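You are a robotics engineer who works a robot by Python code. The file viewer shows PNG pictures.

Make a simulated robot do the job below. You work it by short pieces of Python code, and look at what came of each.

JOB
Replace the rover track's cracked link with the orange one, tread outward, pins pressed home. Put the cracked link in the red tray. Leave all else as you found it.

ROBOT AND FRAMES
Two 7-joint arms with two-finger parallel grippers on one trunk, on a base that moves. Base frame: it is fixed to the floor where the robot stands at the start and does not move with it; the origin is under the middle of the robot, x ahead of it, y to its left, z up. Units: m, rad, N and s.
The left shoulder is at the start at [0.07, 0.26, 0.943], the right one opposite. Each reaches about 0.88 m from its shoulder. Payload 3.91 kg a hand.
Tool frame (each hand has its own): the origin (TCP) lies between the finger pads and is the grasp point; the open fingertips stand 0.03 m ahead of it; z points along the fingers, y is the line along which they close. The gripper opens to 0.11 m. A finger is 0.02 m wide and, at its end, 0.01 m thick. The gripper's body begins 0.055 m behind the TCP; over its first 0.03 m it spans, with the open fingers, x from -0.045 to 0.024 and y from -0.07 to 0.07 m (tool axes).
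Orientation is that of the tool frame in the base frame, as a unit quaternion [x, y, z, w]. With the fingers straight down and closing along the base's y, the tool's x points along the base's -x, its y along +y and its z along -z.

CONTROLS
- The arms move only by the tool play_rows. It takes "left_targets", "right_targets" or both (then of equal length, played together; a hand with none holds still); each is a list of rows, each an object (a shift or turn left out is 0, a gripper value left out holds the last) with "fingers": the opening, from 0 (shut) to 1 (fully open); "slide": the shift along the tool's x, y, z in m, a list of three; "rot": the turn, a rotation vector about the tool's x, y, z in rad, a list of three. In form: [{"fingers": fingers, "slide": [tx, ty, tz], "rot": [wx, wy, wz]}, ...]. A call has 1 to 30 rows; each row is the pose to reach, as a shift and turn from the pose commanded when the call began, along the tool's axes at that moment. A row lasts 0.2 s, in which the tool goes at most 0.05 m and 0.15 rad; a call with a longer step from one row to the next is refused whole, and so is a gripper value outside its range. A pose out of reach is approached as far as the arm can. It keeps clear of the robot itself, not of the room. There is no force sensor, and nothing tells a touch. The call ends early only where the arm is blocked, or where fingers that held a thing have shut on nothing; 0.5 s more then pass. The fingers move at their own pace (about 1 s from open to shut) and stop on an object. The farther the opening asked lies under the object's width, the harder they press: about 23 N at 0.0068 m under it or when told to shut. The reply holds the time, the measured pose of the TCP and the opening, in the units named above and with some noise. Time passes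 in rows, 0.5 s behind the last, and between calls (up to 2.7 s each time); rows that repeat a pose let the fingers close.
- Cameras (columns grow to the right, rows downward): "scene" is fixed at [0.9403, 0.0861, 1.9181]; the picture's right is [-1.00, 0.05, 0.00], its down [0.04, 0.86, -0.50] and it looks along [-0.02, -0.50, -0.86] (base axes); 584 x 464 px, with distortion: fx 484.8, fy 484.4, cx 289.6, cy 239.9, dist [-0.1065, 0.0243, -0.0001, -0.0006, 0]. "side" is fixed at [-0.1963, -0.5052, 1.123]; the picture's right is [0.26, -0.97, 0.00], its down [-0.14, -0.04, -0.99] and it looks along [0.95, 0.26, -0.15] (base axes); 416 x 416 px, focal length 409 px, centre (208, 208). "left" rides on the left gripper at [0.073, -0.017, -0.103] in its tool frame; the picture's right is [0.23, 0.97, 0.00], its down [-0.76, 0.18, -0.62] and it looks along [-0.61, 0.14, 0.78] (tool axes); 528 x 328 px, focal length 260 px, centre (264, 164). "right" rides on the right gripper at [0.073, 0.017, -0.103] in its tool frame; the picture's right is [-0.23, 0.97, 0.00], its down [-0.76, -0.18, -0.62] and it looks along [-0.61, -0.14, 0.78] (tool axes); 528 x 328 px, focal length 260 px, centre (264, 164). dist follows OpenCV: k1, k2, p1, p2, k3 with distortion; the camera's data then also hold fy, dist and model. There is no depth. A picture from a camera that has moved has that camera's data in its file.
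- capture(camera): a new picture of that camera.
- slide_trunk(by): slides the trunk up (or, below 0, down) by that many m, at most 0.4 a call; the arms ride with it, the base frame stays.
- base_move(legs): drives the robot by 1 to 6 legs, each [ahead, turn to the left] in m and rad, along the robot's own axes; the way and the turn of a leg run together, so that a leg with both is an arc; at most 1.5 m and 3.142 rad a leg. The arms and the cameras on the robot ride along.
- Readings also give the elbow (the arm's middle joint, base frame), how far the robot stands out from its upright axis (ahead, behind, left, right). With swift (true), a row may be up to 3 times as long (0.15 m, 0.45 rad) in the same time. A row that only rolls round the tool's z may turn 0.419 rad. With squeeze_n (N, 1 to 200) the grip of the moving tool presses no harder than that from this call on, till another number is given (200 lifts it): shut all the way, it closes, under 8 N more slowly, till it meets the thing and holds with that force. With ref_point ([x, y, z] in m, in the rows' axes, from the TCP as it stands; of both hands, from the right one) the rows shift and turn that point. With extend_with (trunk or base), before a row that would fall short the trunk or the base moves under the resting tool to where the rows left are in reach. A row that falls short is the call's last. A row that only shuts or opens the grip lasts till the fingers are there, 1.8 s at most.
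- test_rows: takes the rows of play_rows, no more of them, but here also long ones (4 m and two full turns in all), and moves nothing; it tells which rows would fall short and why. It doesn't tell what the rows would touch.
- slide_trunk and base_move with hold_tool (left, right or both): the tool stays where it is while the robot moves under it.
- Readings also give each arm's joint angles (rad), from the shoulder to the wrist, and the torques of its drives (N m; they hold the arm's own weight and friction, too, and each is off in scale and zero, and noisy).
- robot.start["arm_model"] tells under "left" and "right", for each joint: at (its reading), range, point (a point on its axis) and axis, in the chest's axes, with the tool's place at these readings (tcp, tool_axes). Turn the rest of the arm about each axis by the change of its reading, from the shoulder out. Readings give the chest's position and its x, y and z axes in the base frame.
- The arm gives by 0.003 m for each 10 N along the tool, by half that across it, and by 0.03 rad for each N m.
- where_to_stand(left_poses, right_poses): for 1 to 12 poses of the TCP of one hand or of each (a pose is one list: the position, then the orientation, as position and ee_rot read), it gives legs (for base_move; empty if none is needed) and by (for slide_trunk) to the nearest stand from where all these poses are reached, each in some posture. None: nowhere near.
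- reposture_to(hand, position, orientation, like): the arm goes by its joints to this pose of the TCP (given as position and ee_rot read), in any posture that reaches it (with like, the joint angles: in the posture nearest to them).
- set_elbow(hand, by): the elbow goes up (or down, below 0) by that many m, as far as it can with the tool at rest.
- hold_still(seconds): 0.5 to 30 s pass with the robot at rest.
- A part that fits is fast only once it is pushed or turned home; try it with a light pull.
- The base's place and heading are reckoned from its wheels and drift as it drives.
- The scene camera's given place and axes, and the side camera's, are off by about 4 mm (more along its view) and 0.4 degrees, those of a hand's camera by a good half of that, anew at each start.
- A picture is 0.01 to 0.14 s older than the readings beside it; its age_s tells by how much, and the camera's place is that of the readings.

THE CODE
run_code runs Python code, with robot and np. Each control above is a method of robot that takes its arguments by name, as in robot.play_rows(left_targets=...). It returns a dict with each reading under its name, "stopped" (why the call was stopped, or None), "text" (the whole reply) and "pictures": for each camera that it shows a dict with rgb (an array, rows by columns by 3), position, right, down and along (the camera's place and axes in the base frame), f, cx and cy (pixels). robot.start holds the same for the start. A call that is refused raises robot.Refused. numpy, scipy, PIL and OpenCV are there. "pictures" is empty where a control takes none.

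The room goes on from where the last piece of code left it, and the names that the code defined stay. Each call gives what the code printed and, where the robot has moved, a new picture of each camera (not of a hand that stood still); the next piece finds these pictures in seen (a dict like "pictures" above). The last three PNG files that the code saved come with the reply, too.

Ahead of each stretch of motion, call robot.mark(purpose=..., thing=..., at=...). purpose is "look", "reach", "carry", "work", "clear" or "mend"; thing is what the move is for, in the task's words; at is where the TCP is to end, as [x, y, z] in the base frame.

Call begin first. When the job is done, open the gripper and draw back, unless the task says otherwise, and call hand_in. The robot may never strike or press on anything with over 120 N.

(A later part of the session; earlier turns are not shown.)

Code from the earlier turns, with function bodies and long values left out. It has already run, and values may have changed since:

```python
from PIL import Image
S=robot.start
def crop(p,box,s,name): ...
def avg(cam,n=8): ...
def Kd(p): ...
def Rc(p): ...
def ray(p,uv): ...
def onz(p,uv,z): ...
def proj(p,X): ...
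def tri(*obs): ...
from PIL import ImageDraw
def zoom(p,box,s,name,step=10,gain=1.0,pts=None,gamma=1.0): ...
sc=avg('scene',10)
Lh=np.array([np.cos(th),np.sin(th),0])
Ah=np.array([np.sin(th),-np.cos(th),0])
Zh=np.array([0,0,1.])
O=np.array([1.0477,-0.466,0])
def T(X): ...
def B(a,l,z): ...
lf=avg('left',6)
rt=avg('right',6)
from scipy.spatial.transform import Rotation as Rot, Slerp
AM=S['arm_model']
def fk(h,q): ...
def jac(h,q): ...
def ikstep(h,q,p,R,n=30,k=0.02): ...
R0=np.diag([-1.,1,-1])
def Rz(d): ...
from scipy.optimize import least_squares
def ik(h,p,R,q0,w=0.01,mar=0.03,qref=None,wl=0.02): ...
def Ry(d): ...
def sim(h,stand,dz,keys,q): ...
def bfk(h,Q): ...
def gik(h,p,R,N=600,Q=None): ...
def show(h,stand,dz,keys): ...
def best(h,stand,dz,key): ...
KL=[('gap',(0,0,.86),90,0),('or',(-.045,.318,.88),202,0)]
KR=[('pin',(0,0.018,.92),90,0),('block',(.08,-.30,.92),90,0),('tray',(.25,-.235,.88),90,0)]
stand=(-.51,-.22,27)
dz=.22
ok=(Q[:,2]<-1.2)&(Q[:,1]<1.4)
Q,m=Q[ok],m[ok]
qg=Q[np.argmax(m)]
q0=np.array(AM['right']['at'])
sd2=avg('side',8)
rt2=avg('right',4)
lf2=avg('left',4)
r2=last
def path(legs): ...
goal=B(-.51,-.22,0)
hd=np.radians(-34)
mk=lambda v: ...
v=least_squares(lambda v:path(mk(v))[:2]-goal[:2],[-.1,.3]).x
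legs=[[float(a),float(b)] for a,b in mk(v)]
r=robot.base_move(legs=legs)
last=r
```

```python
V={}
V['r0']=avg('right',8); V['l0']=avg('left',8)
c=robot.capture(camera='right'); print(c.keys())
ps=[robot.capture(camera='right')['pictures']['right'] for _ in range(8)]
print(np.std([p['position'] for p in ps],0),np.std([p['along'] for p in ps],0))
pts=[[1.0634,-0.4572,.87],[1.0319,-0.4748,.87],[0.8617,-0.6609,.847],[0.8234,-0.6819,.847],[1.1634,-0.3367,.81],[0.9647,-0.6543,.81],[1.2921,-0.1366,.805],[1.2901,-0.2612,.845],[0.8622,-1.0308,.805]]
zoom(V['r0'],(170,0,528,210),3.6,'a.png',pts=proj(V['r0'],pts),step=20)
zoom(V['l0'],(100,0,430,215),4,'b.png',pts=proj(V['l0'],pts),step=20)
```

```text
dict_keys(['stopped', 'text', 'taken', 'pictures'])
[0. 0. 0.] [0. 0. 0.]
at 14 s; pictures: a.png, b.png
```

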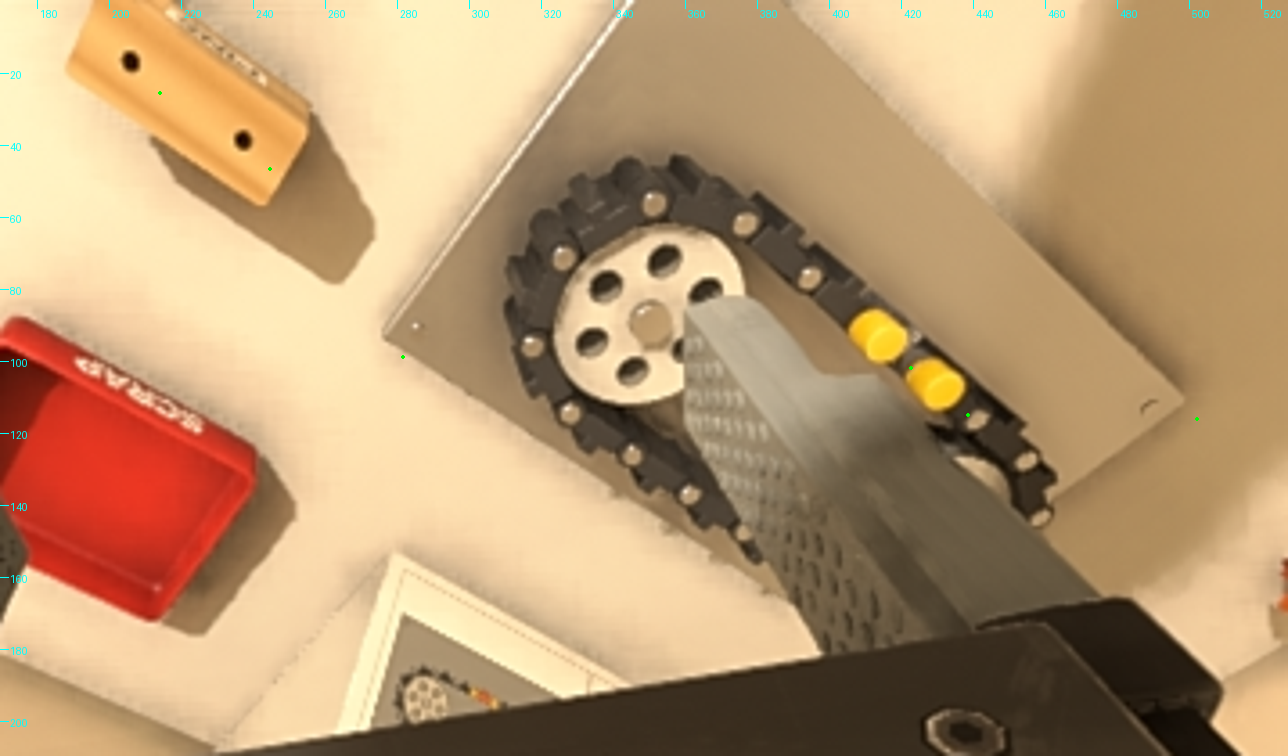

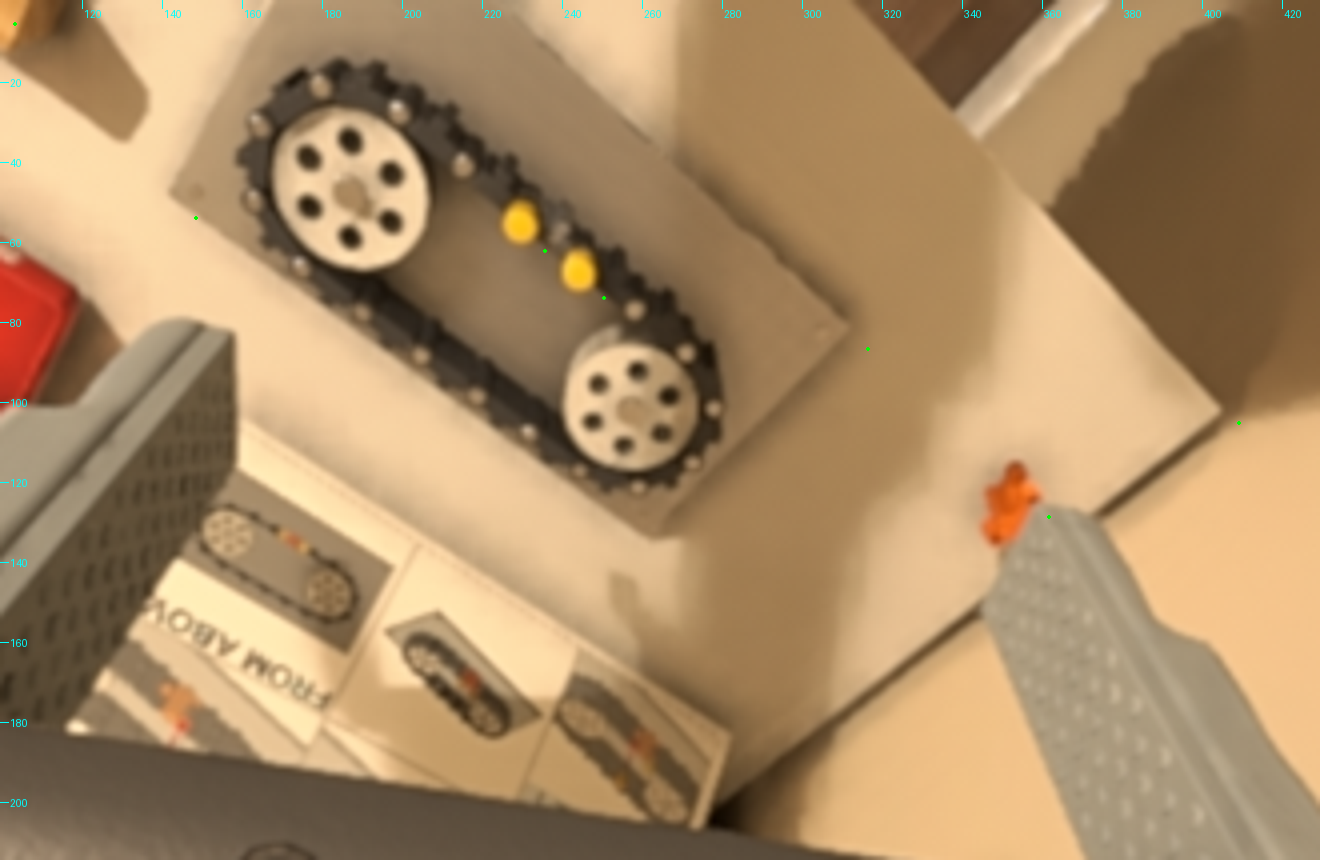

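```python
def zp(box,s,x,y): return (box[0]+x/s-.5,box[1]+y/s-.5)
ra=lambda x,y:zp((170,0),3.6,x,y); lb=lambda x,y:zp((100,0),4,x,y)
for n,a,b in [('plBR',ra(382,337),lb(168,191)),('plFL',ra(1185,398),lb(851,325)),('rivR1',ra(810,276),lb(463,164)),('rivR2',ra(745,223),lb(397,111)),('rivR3',ra(654,203),lb(321,86)),('rivR4',ra(563,257),lb(259,124)),('rivL1',ra(976,418),lb(635,309)),('rivL2',ra(1027,460),lb(686,353)),('pinR',ra(884,342),lb(520,226)),('pinL',ra(942,391),lb(580,274))]:
    X,e=tri((V['r0'],a),(V['l0'],b)); print(n,X,T(X),e)
for n,uv in [('rivR1',(254.8,254.8)),('rivR2',(266.9,248.2)),('rivL1',(216.6,274.9)),('rivL2',(203.4,282.3))]: print(n,T(onz(sc,uv,.852)))
print(T(onz(sc,(268.3,210),.81)),T(onz(sc,(189.5,322.5),.81)))
print('holes',T(onz(V['r0'],ra(243,140),.847)),T(onz(V['r0'],ra(130,61),.847)),T(np.array(pts[2])),T(np.array(pts[3])))
```

```text
plBR [ 0.948  -0.6565  0.8181] [ 0.1181 -0.1797  0.8181] [0.001, 0.001]
plFL [ 1.1466 -0.3428  0.8113] [-0.0597  0.1462  0.8113] [0.0008, 0.0008]
rivR1 [ 0.9852 -0.498   0.8548] [-0.0023 -0.0702  0.8548] [0.0006, 0.0006]
rivR2 [ 0.9538 -0.5157  0.8561] [-0.0021 -0.1062  0.8561] [0.0007, 0.0007]
rivR3 [ 0.9323 -0.543   0.8557] [ 0.0112 -0.1383  0.8557] [0.0005, 0.0005]
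rivR4 [ 0.9353 -0.5782  0.8568] [ 0.0435 -0.1527  0.8568] [0.0005, 0.0005]
rivL1 [ 1.0798 -0.4471  0.8532] [-0.0009  0.0372  0.8532] [0.0002, 0.0002]
rivL2 [ 1.1108 -0.43    0.8545] [-0.0008  0.0727  0.8545] [0.0002, 0.0002]
pinR [ 1.0174 -0.4817  0.8678] [-0.001  -0.0341  0.8678] [0.0, 0.0]
pinL [ 1.049  -0.464   0.8676] [-0.0011  0.0021  0.8676] [0.0003, 0.0003]
rivR1 [ 0.0011 -0.0544  0.852 ]
rivR2 [ 0.0016 -0.0897  0.852 ]
rivL1 [0.0016 0.053  0.852 ]
rivL2 [0.0006 0.0897 0.852 ]
[ 0.1243 -0.164   0.81  ] [-0.0568  0.1639  0.81  ]
holes [ 0.0771 -0.27    0.847 ] [ 0.0768 -0.3138  0.847 ] [ 0.0801 -0.2572  0.847 ] [ 0.0798 -0.3009  0.847 ]
at 14 s; pictures: none, as the robot has not moved
```

```python
O=O-0.001*Ah-0.016*Lh
RT=np.array([Ah,Lh,Zh]).T
def Rt(yaw,lean=0): return RT@Rz(yaw)@R0@Ry(lean)
def meas(h,r=None):
    r=r or last; return np.array(r[h+'_position']),Rot.from_quat(r[h+'_ee_rot']).as_matrix()
CMD={h:[*meas(h),1.0] for h in ('left','right')}
def dense(h,wps,blend):
    p,R,f=CMD[h]; Ps=[p];Rs=[R];Fs=[f]
    for w in wps:
        Ps.append(np.array(w[0],float));Rs.append(Rs[-1] if len(w)<2 or w[1] is None else w[1]);Fs.append(Fs[-1] if len(w)<3 or w[2] is None else w[2])
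    return np.array(Ps),Rs,np.array(Fs)
def plan(h,wps,v=.04,w=.14,n=None):
    Ps,Rs,Fs=dense(h,wps,0)
    vs=[(x[3] if len(x)>3 else v) for x in wps]
    d=[max(np.linalg.norm(Ps[i+1]-Ps[i])/vs[i],Rot.from_matrix(Rs[i].T@Rs[i+1]).magnitude()/w,1e-3) for i in range(len(wps))]
    s=np.r_[0,np.cumsum(d)]; nn=int(np.ceil(s[-1]+(1 if s[-1]>1.5 else 0)))
    if n is None: return nn
    wt=np.ones(n); 
    if n>2: wt[0]=wt[-1]=.5
    u=np.minimum(np.cumsum(wt)/wt.sum()*s[-1],s[-1]); sl=Slerp(s,Rot.from_matrix(Rs)); rows=[];poses=[]
    for x in u:
        p=np.array([np.interp(x,s,Ps[:,k]) for k in range(3)]);R=sl(x).as_matrix();f=float(np.interp(x,s,Fs))
        rows.append({'fingers':f,'slide':(Rs[0].T@(p-Ps[0])).tolist(),'rot':Rot.from_matrix(Rs[0].T@R).as_rotvec().tolist()}); poses.append([p,R,f])
    return rows,poses
LOG=[]
def rep(h,r=None):
    r=r or last; p,R=meas(h,r); E=Rot.from_matrix(RT.T@R@R0.T).as_euler('ZYX',degrees=True)
    print(h,'t',r['t'],'T',T(p),'cmd',T(CMD[h][0]),'ypr',np.round(E,2),'open',r[h+'_opening'],'\n   q',r[h+'_joint angles'],'tau',r[h+'_joint torques'],'elb',np.round(T(r[h+'_elbow']),3))
def go(left=None,right=None,v=.04,test=False,**kw):
    global last
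    W={h:x for h,x in (('left',left),('right',right)) if x}
    n=max(plan(h,x,v) for h,x in W.items()); assert n<=30,n
    PL={h:plan(h,x,v,n=n) for h,x in W.items()}
    args={h+'_targets':PL[h][0] for h in W}
    if test: print(n,robot.test_rows(**args)['text']); return
    r=robot.play_rows(**args,**kw); last=r
    for h in W: CMD[h]=PL[h][1][-1]
    LOG.append(({k:x for k,x in r.items() if k!='pictures'},{h:list(CMD[h]) for h in CMD}))
    if r['stopped']: print('STOPPED',r['stopped'],r['text'])
    for h in W: rep(h)
    return r
Lw=[(B(-.07,.24,1.02),Rt(200),.42)]; Rw=[(B(0,-.045,.955),Rt(58),.42)]
go(Lw,Rw,test=True)
```

```text
23 every row is in reach
at 14 s; pictures: scene, side
```

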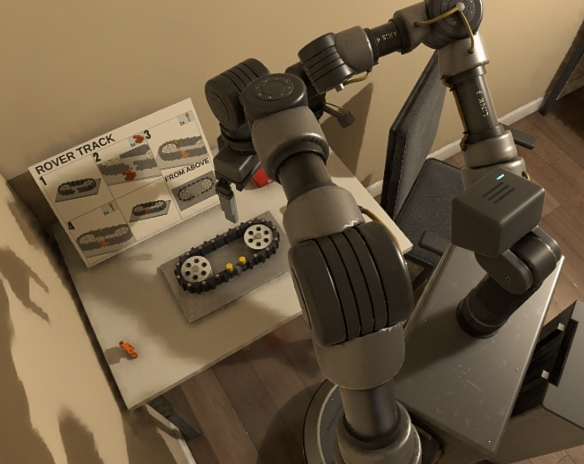

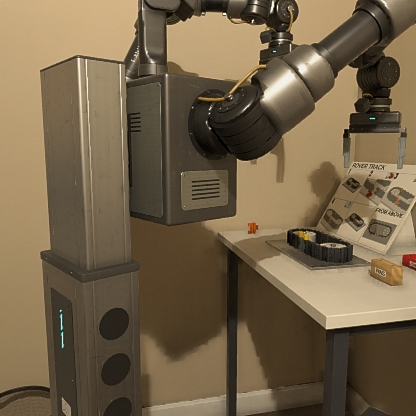

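```python
robot.mark(purpose='reach',thing='right track pin (right hand), orange link (left hand)',at=list(B(0,-.018,.885)))
Lw=[(B(-.07,.21,1.02),Rt(200),.42)]
go(Lw,Rw); print(last['chest position'],last['stands out'])
V['r1']=avg('right',8); V['l1']=avg('left',8)
zoom(V['r1'],(170,0,400,200),5,'a.png',gamma=.7); zoom(V['l1'],(60,0,300,200),5,'b.png')
```

```text
left t 19.1 T [-0.0701  0.2106  1.0202] cmd [-0.07  0.21  1.02] ypr [-160.01   -0.17    0.19] open 0.0452 
   q [2.093, 0.265, -2.142, 1.482, -1.196, 0.538, -0.518] tau [31.9, -0.09, 4.74, -3.9, 0.2, -0.14, 0.11] elb [-0.304  0.266  1.334]
right t 19.1 T [ 0.0021 -0.0439  0.956 ] cmd [-0.    -0.045  0.955] ypr [57.63 -0.01 -0.23] open 0.0473 
   q [2.018, 0.108, -2.122, 1.644, -1.045, 0.408, 2.55] tau [23.07, 2.88, 7.48, -2.66, 0.01, 0.01, -0.04] elb [-0.015 -0.269  1.314]
[0.5985, -0.1282, 1.1625] [0.688, 0.284, 0.415, 0.343]
at 19 s; pictures: scene, right, left, side, a.png, b.png
```

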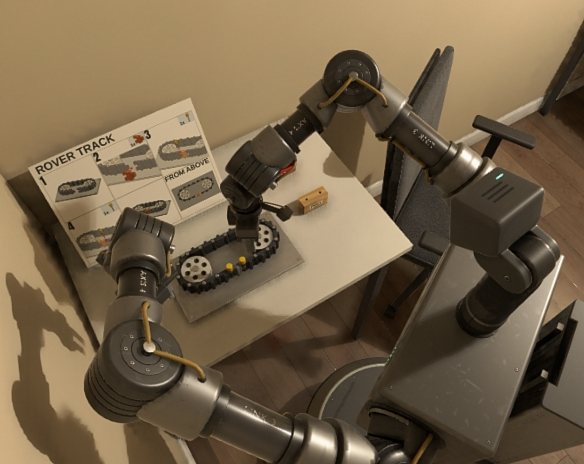

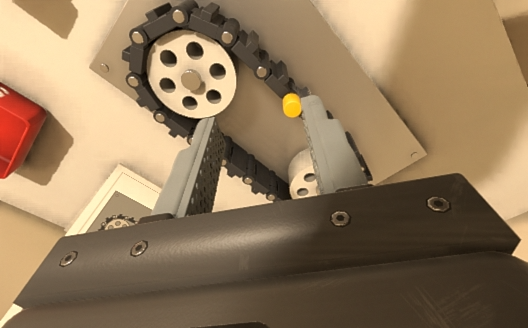

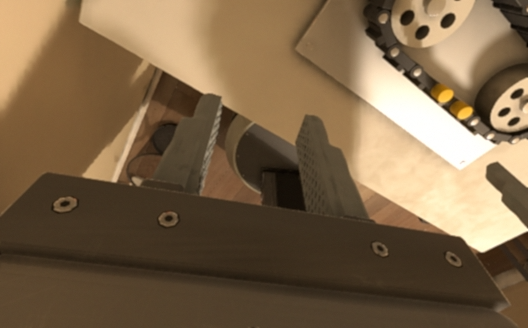

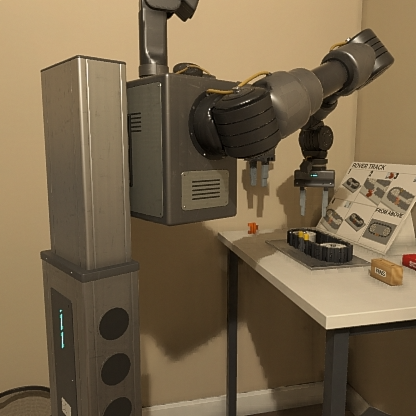

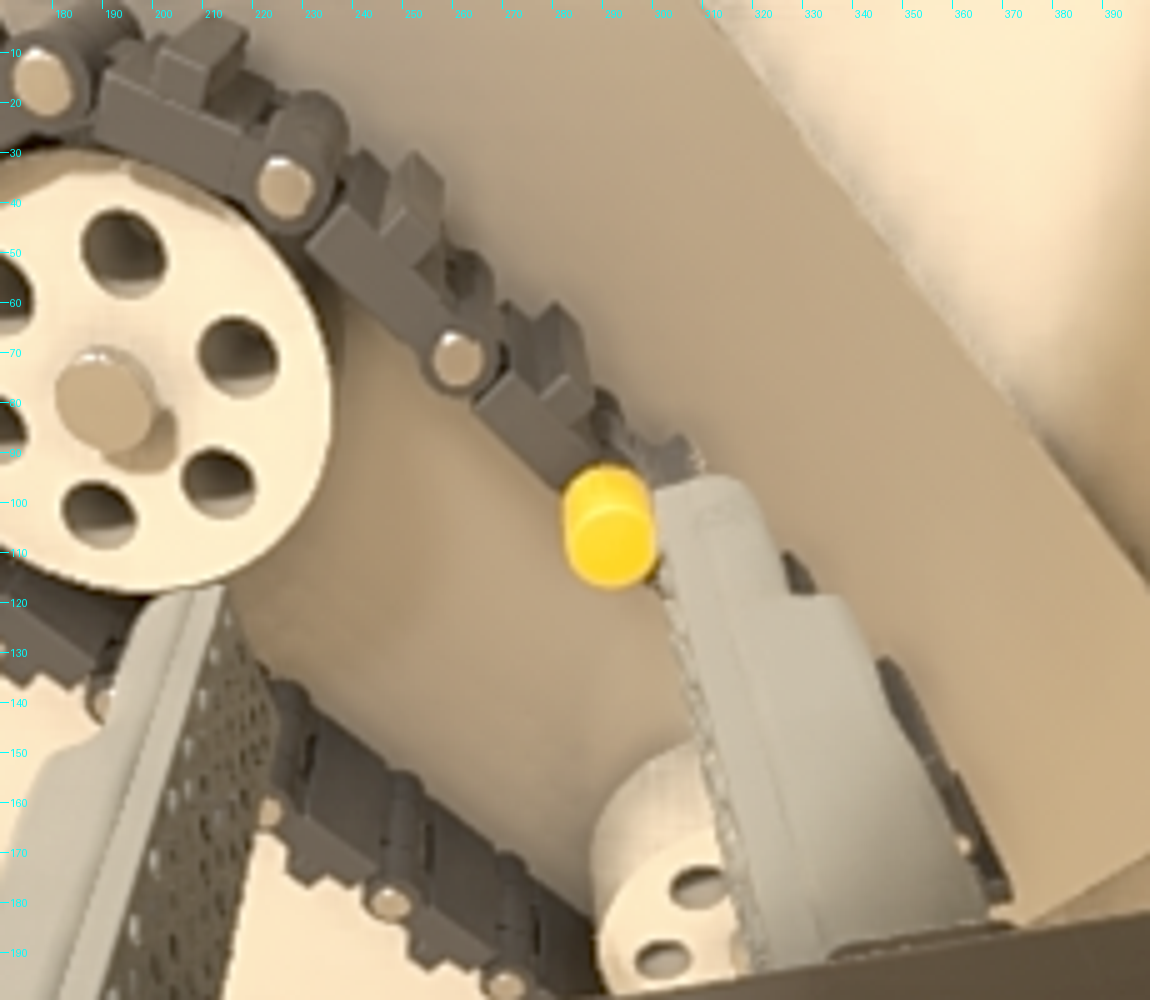

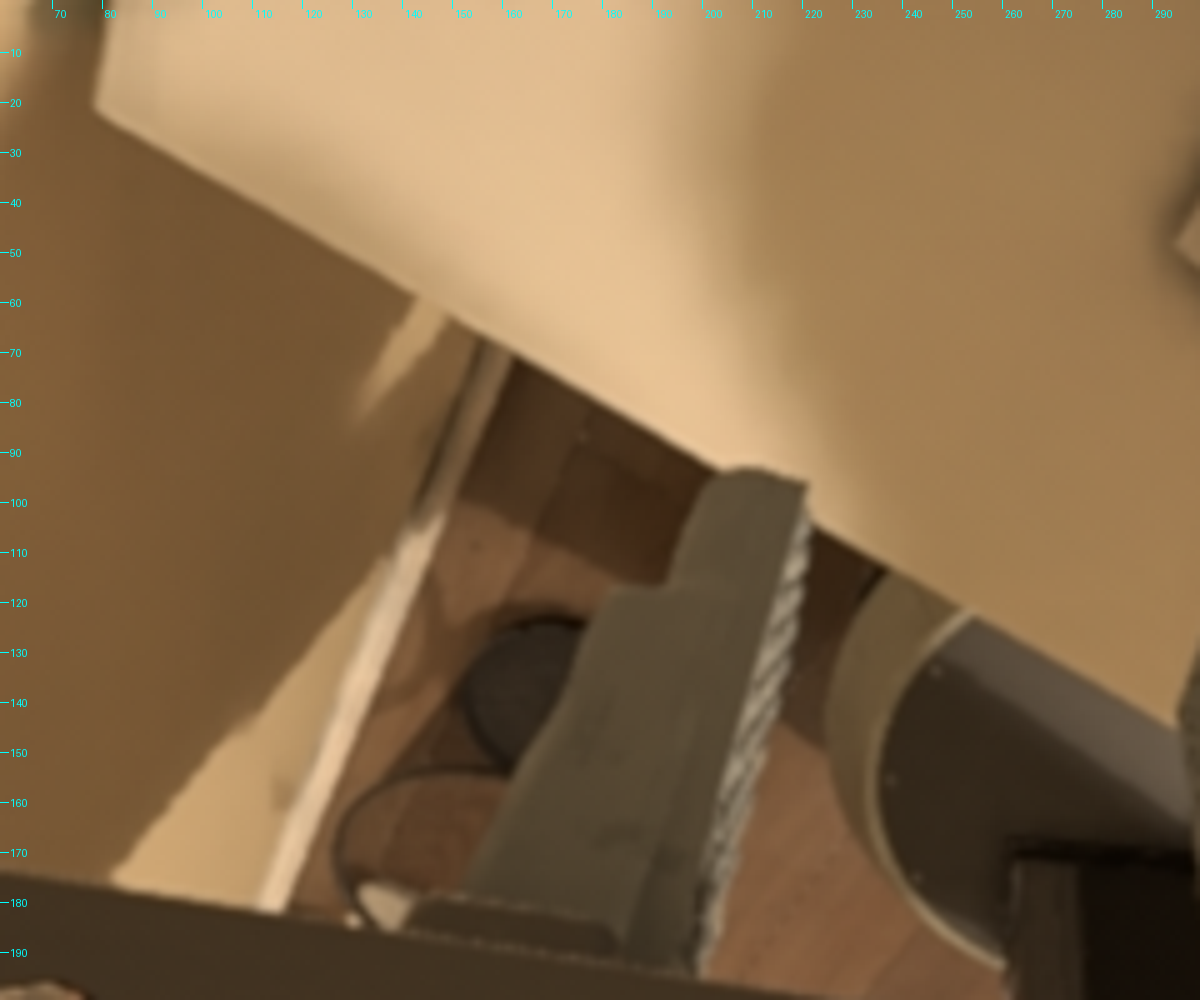

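```python
robot.mark(purpose='reach',thing='right track pin',at=list(B(0,-.018,.885)))
go(right=[(B(-.001,-.019,.912),Rt(90.3),.42)])
V['r2']=avg('right',8); V['l2']=avg('left',8)
zoom(V['r2'],(150,0,380,200),5,'a.png',gamma=.8); zoom(V['l2'],(340,0,528,200),5,'b.png',gamma=.7)
```

```text
right t 20.8 T [-0.001  -0.0195  0.9127] cmd [-0.001 -0.019  0.912] ypr [90.27  0.03 -0.11] open 0.0473 
   q [1.97, 0.009, -2.238, 1.562, -0.913, 0.403, 2.016] tau [24.08, 3.39, 7.0, -2.7, 0.1, -0.08, 0.02] elb [-0.022 -0.234  1.294]
at 21 s; pictures: scene, right, side, a.png, b.png
```

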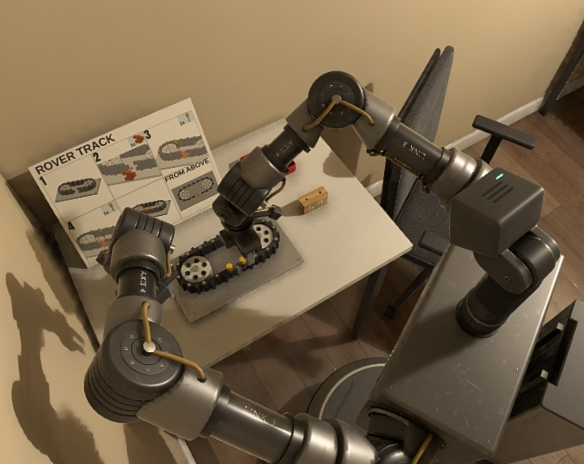

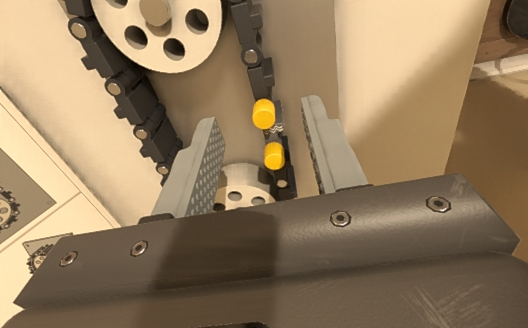

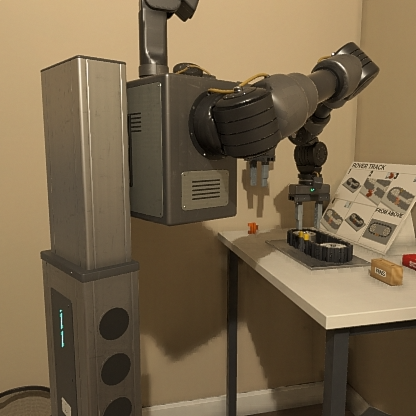

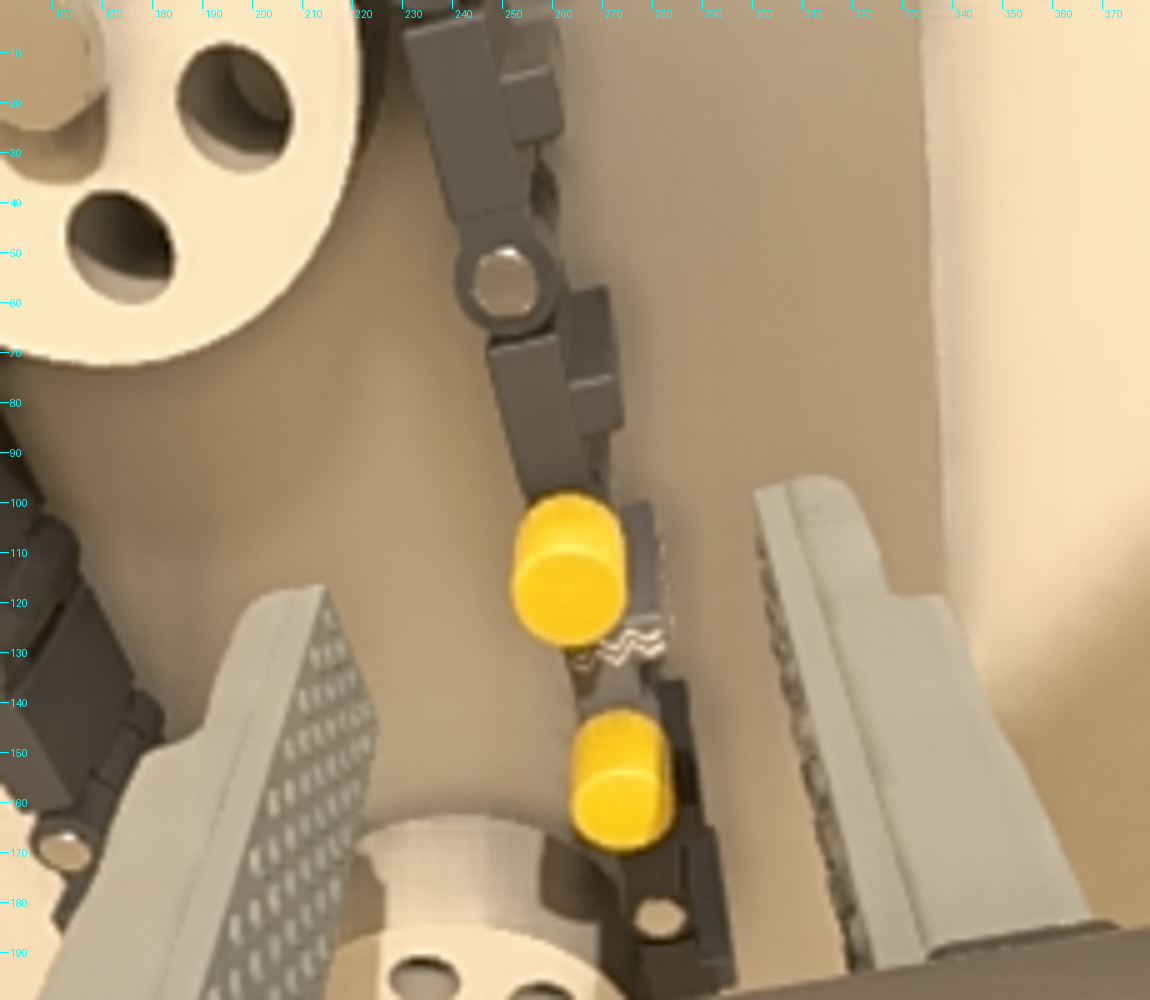

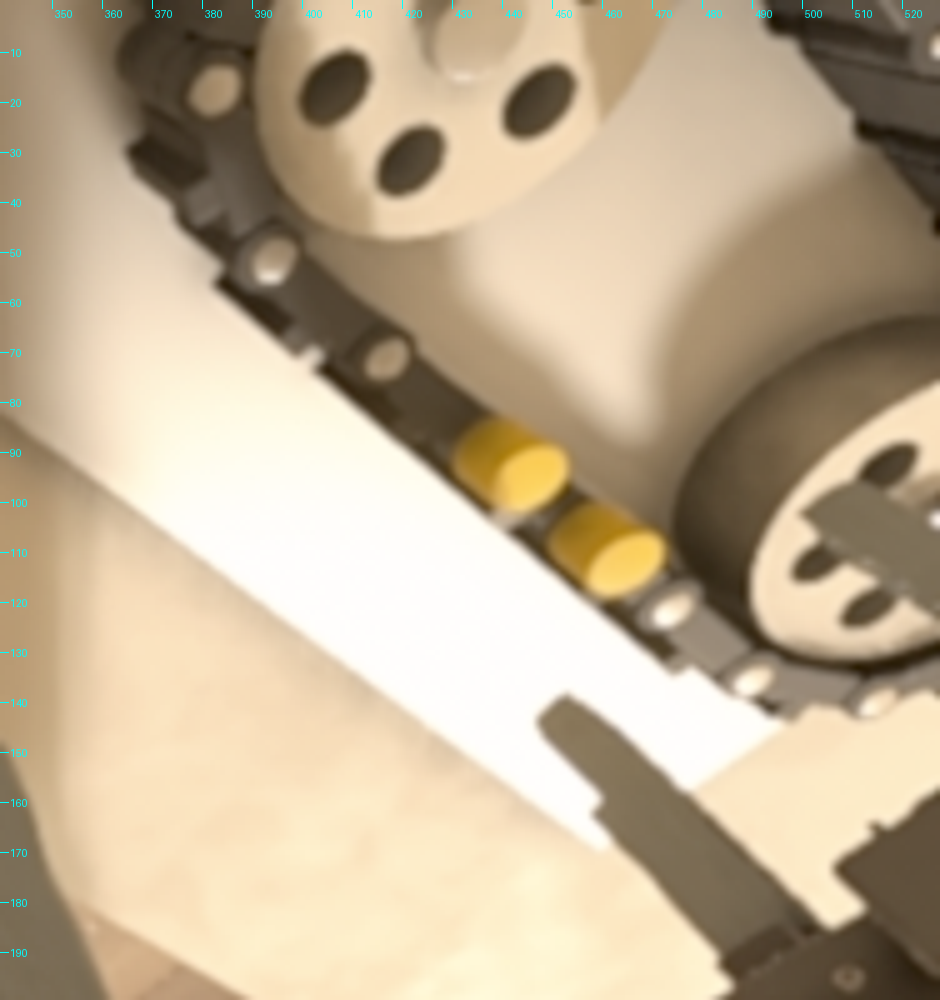

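```python
from scipy.ndimage import map_coordinates, gaussian_filter
def gray(p): return (p['rgb'].astype(float)).mean(2)
def fitcirc(p,C,rad,sign,search=3,img=None,uv0=None,n=48,full=False):
    # sign=+1: brighter outside. Fits circle in the plane z=C[2]; returns pixel of its centre
    g=gray(p) if img is None else img
    C=np.array(C,float)
    if uv0 is not None: C=onz(p,uv0,C[2])
    for it in range(3):
        a=np.linspace(0,2*np.pi,n,endpoint=False); D=np.c_[np.cos(a),np.sin(a),0*a]
        u=proj(p,C+rad*D); t=np.roll(u,-1,0)-np.roll(u,1,0); nn=np.c_[t[:,1],-t[:,0]]; nn/=np.linalg.norm(nn,axis=1)[:,None]
        if np.mean(np.sum(nn*(u-u.mean(0)),1))<0: nn=-nn
        s=np.arange(-search,search+.01,.1) if it==0 else np.arange(-1.5,1.51,.1)
        q=u[:,None]+nn[:,None]*s[None,:,None]
        f=lambda q:map_coordinates(g,[q[...,1],q[...,0]],order=3,mode='nearest')
        d=sign*(f(q+.6*nn[:,None])-f(q-.6*nn[:,None])); k=d.argmax(1); w=np.sqrt(np.clip(d.max(1),0,None)/max(d.max(),1e-6))
        E=np.array([onz(p,x,C[2]) for x in q[np.arange(n),k]])
        r_=least_squares(lambda x:w*(np.linalg.norm(E[:,:2]-x[:2],axis=1)-x[2])*1e3,[C[0],C[1],rad],loss='soft_l1',f_scale=.15,x_scale=1e-3)
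        C=np.r_[r_.x[:2],C[2]]; rad=r_.x[2]
    return proj(p,C)[0],rad,np.std(r_.fun)
# rough landmark list from the scene picture (table frame)
O_old=np.array([1.0477,-0.466,0])
def Told(X): return RT.T@(X-O_old)
s6=lambda x,y:zp((140,180),6,x,y)
LM={}
for n,xy in dict(R1=(692,453),R2=(765,412),R3=(816,353),R4=(803,285),R5=(738,243),R6=(658,255),R7=(584,291),R8=(511,329),R9=(436,366),L1=(463,573),L2=(384,617),L3=(295,627),L4=(231,579),L5=(228,501),L6=(285,443),L7=(361,405)).items():
    LM[n]=(Told(onz(sc,s6(*xy),.8525)),.004,-1)
for i,xy in enumerate([(711,292),(757,314),(756,360),(710,384),(663,361),(665,317)]): LM['WR%d'%i]=(Told(onz(sc,s6(*xy),.850)),.0065,1)
for i,xy in enumerate([(339,484),(385,507),(381,557),(332,582),(285,560),(290,510)]): LM['WL%d'%i]=(Told(onz(sc,s6(*xy),.850)),.0065,1)
LM['H1']=(np.array([.079,-.256,.847]),.0035,1); LM['H2']=(np.array([.079,-.30,.847]),.0035,1)
for k,x in LM.items(): print(k,x[0])
def lab(p,name,s=2.4):
    im=Image.fromarray(p['rgb']); im=im.resize((int(im.width*s),int(im.height*s)),Image.BICUBIC); d=ImageDraw.Draw(im)
    for k,x in LM.items():
        u=(proj(p,B(*x[0]))[0]+.5)*s; d.ellipse([u[0]-2,u[1]-2,u[0]+2,u[1]+2],fill=(0,255,0)); d.text((u[0]+4,u[1]),k,fill=(255,0,0))
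    im.save(name)
lab(V['r1'],'a.png');lab(V['r2'],'b.png');lab(V['l1'],'c.png')
```

```text
R1 [ 0.0003 -0.0541  0.8525]
R2 [ 0.0013 -0.0898  0.8525]
R3 [ 0.0147 -0.1228  0.8525]
R4 [ 0.0467 -0.1354  0.8525]
R5 [ 0.08   -0.1223  0.8525]
R6 [ 0.0929 -0.0898  0.8525]
R7 [ 0.0937 -0.0537  0.8525]
R8 [ 0.0933 -0.0179  0.8525]
R9 [0.0939 0.0178 0.8525]
L1 [0.001  0.0531 0.8525]
L2 [0.0002 0.0896 0.8525]
L3 [0.0151 0.1225 0.8525]
L4 [0.0484 0.1355 0.8525]
L5 [0.0817 0.1212 0.8525]
L6 [0.094  0.089  0.8525]
L7 [0.0936 0.0535 0.8525]
WR0 [ 0.0659 -0.1006  0.85  ]
WR1 [ 0.0459 -0.1119  0.85  ]
WR2 [ 0.0264 -0.1     0.85  ]
WR3 [ 0.0264 -0.0775  0.85  ]
WR4 [ 0.0467 -0.0661  0.85  ]
WR5 [ 0.0653 -0.0775  0.85  ]
WL0 [0.066 0.078 0.85 ]
WL1 [0.0463 0.0664 0.85  ]
WL2 [0.0264 0.0782 0.85  ]
WL3 [0.0267 0.1005 0.85  ]
WL4 [0.0459 0.1126 0.85  ]
WL5 [0.0657 0.1008 0.85  ]
H1 [ 0.079 -0.256  0.847]
H2 [ 0.079 -0.3    0.847]
at 21 s; pictures: a.png, b.png, c.png
```

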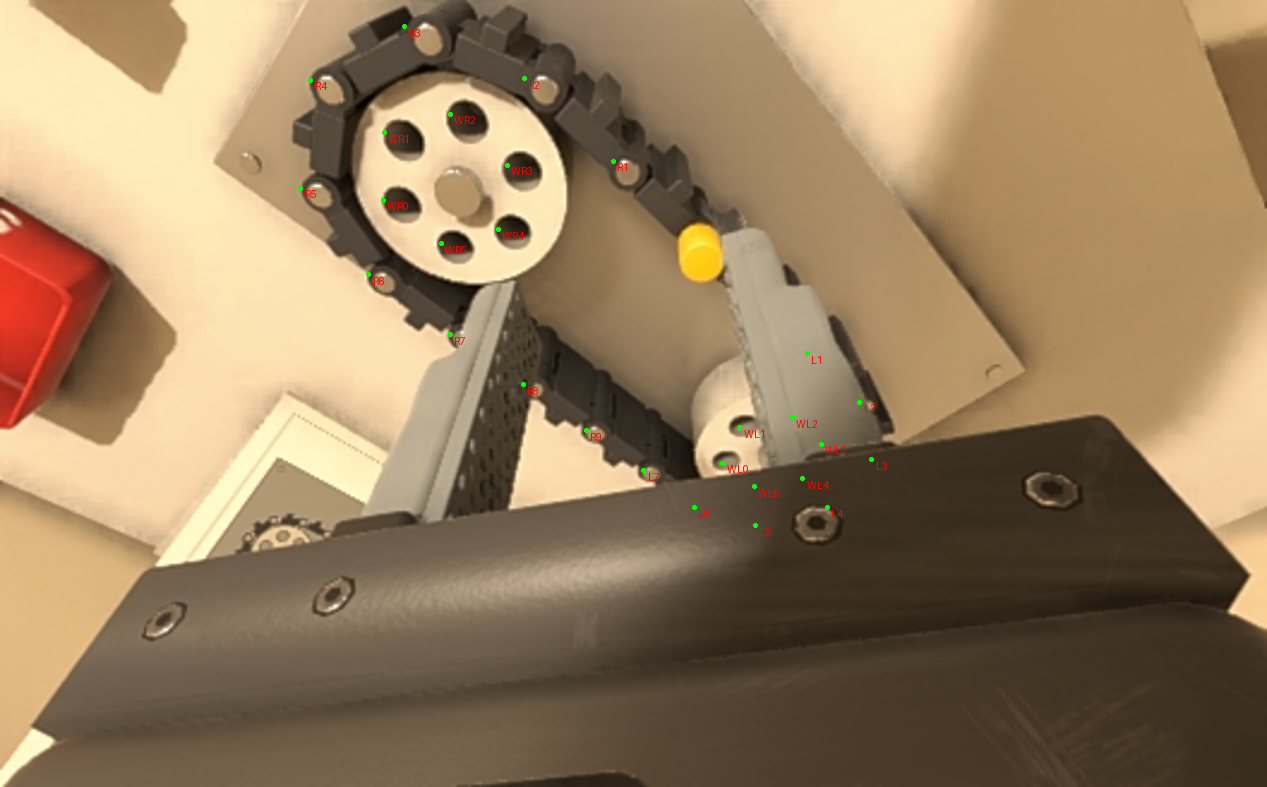

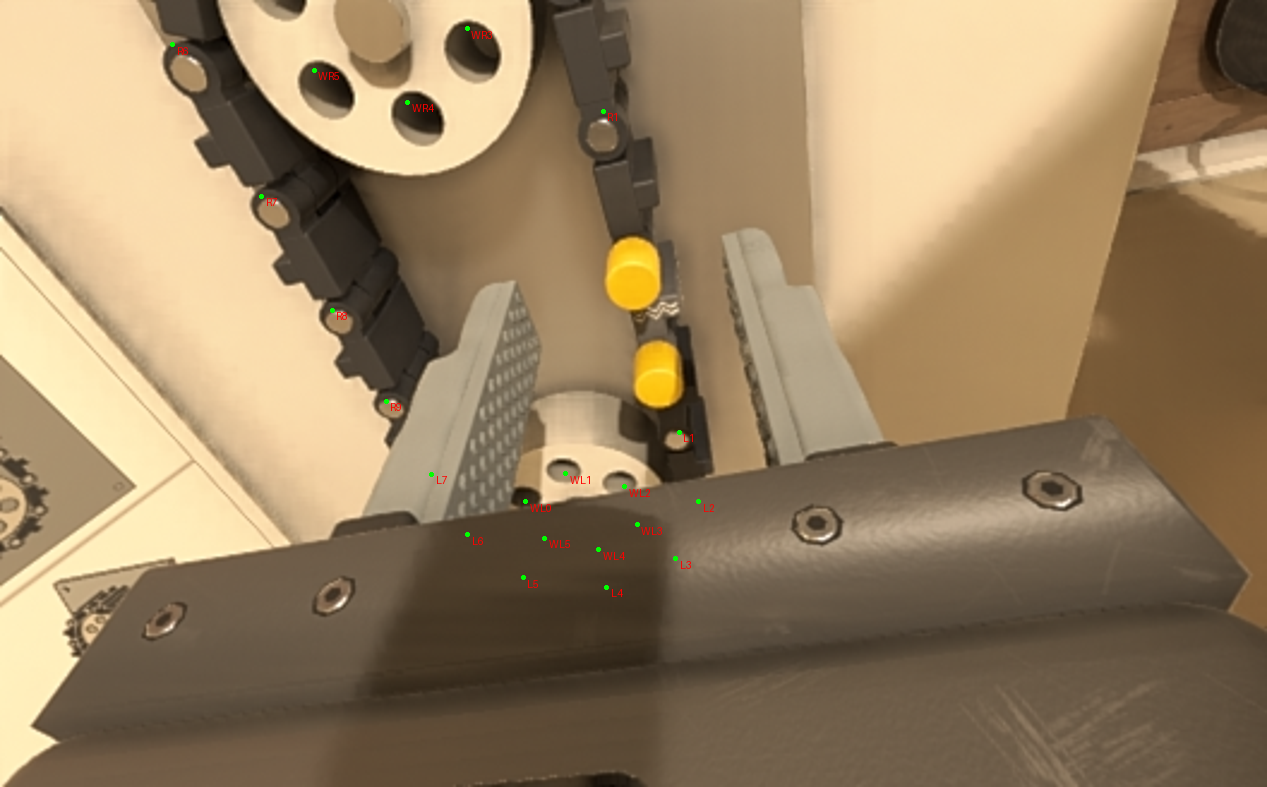

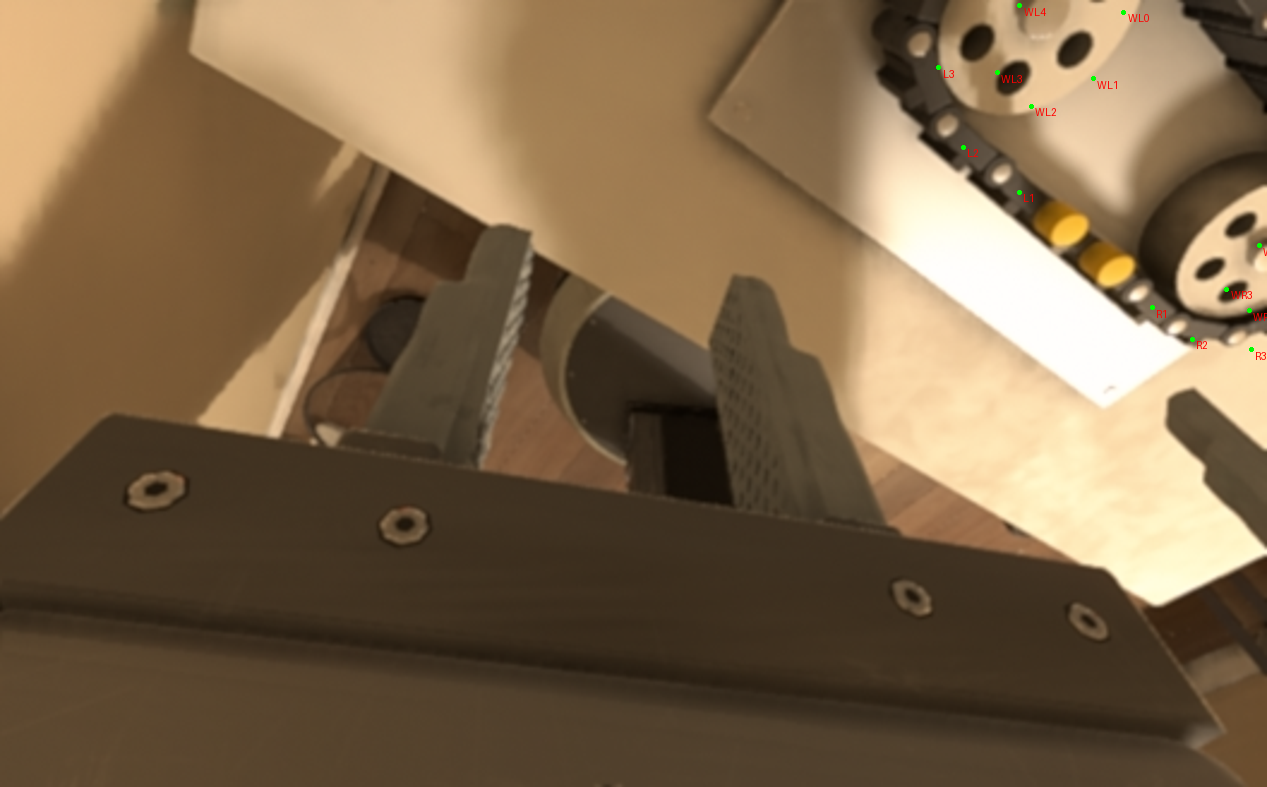

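```python
for h,prs in (('right',[(S,S['pictures']['right']),(r2,rt2),(LOG[0][0],V['r1']),(LOG[1][0],V['r2'])]),('left',[(S,S['pictures']['left']),(r2,lf2),(LOG[0][0],V['l1']),(LOG[1][0],V['l2'])])):
    for r_,p_ in prs:
        p,R=meas(h,r_); print(h,R.T@(p_['position']-p),(Rc(p_)@R).ravel())
def multi(items,name,cols=2):
    ims=[zoom(*it[:3],'t.png',**(it[3] if len(it)>3 else {})) for it in items]
    w=max(i.width for i in ims);hh=max(i.height for i in ims); M=Image.new('RGB',(w*cols,hh*((len(ims)+cols-1)//cols)))
    for k,i in enumerate(ims): M.paste(i,((k%cols)*w,(k//cols)*hh))
    import os; os.remove('t.png'); M.save(name)
multi([(rt,(135,115,195,175),9),(rt2,(345,70,405,130),9),(V['r2'],(185,105,245,165),9),(V['r2'],(280,85,340,145),9)],'a.png')
multi([(lf,(120,70,180,130),9),(lf2,(330,112,390,172),9),(V['l1'],(185,85,245,145),9,dict(gamma=.6)),(V['l1'],(280,105,340,165),9,dict(gamma=.6))],'b.png')
multi([(rt,(50,240,90,280),7),(rt,(120,230,160,270),7),(rt,(320,200,360,240),7),(rt,(420,185,460,225),7),(lf,(45,185,85,225),7),(lf,(150,200,190,240),7),(lf,(360,230,400,270),7),(lf,(435,240,475,280),7)],'c.png',4)
```

```text
right [ 0.0727  0.0169 -0.1028] [-0.2283  0.9736  0.0009 -0.7602 -0.1777 -0.625  -0.6084 -0.1434  0.7806]
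right [ 0.0725  0.0171 -0.1021] [-0.2269  0.9739 -0.0019 -0.7612 -0.1786 -0.6234 -0.6073 -0.1401  0.782 ]
right [ 0.0726  0.0182 -0.1026] [-0.2267  0.974  -0.0004 -0.7638 -0.1781 -0.6203 -0.6042 -0.1403  0.7844]
right [ 0.0722  0.0159 -0.1014] [-0.2269  0.974   0.0016 -0.7625 -0.1767 -0.6224 -0.606  -0.1424  0.7826]
left [ 0.0731 -0.0176 -0.1037] [ 0.2262  0.9741 -0.0004 -0.7624  0.1769 -0.6226 -0.6064  0.1411  0.7826]
left [ 0.075  -0.0184 -0.1049] [ 0.2289  0.9735 -0.0011 -0.7625  0.1786 -0.6219 -0.6052  0.1432  0.7831]
left [ 0.0741 -0.0162 -0.104 ] [ 0.2262  0.9741  0.0017 -0.7626  0.1782 -0.6218 -0.6059  0.1394  0.7832]
left [ 0.0741 -0.0163 -0.104 ] [ 0.2277  0.9738  0.0019 -0.7625  0.1796 -0.6216 -0.6056  0.1402  0.7834]
at 21 s; pictures: a.png, b.png, c.png
```

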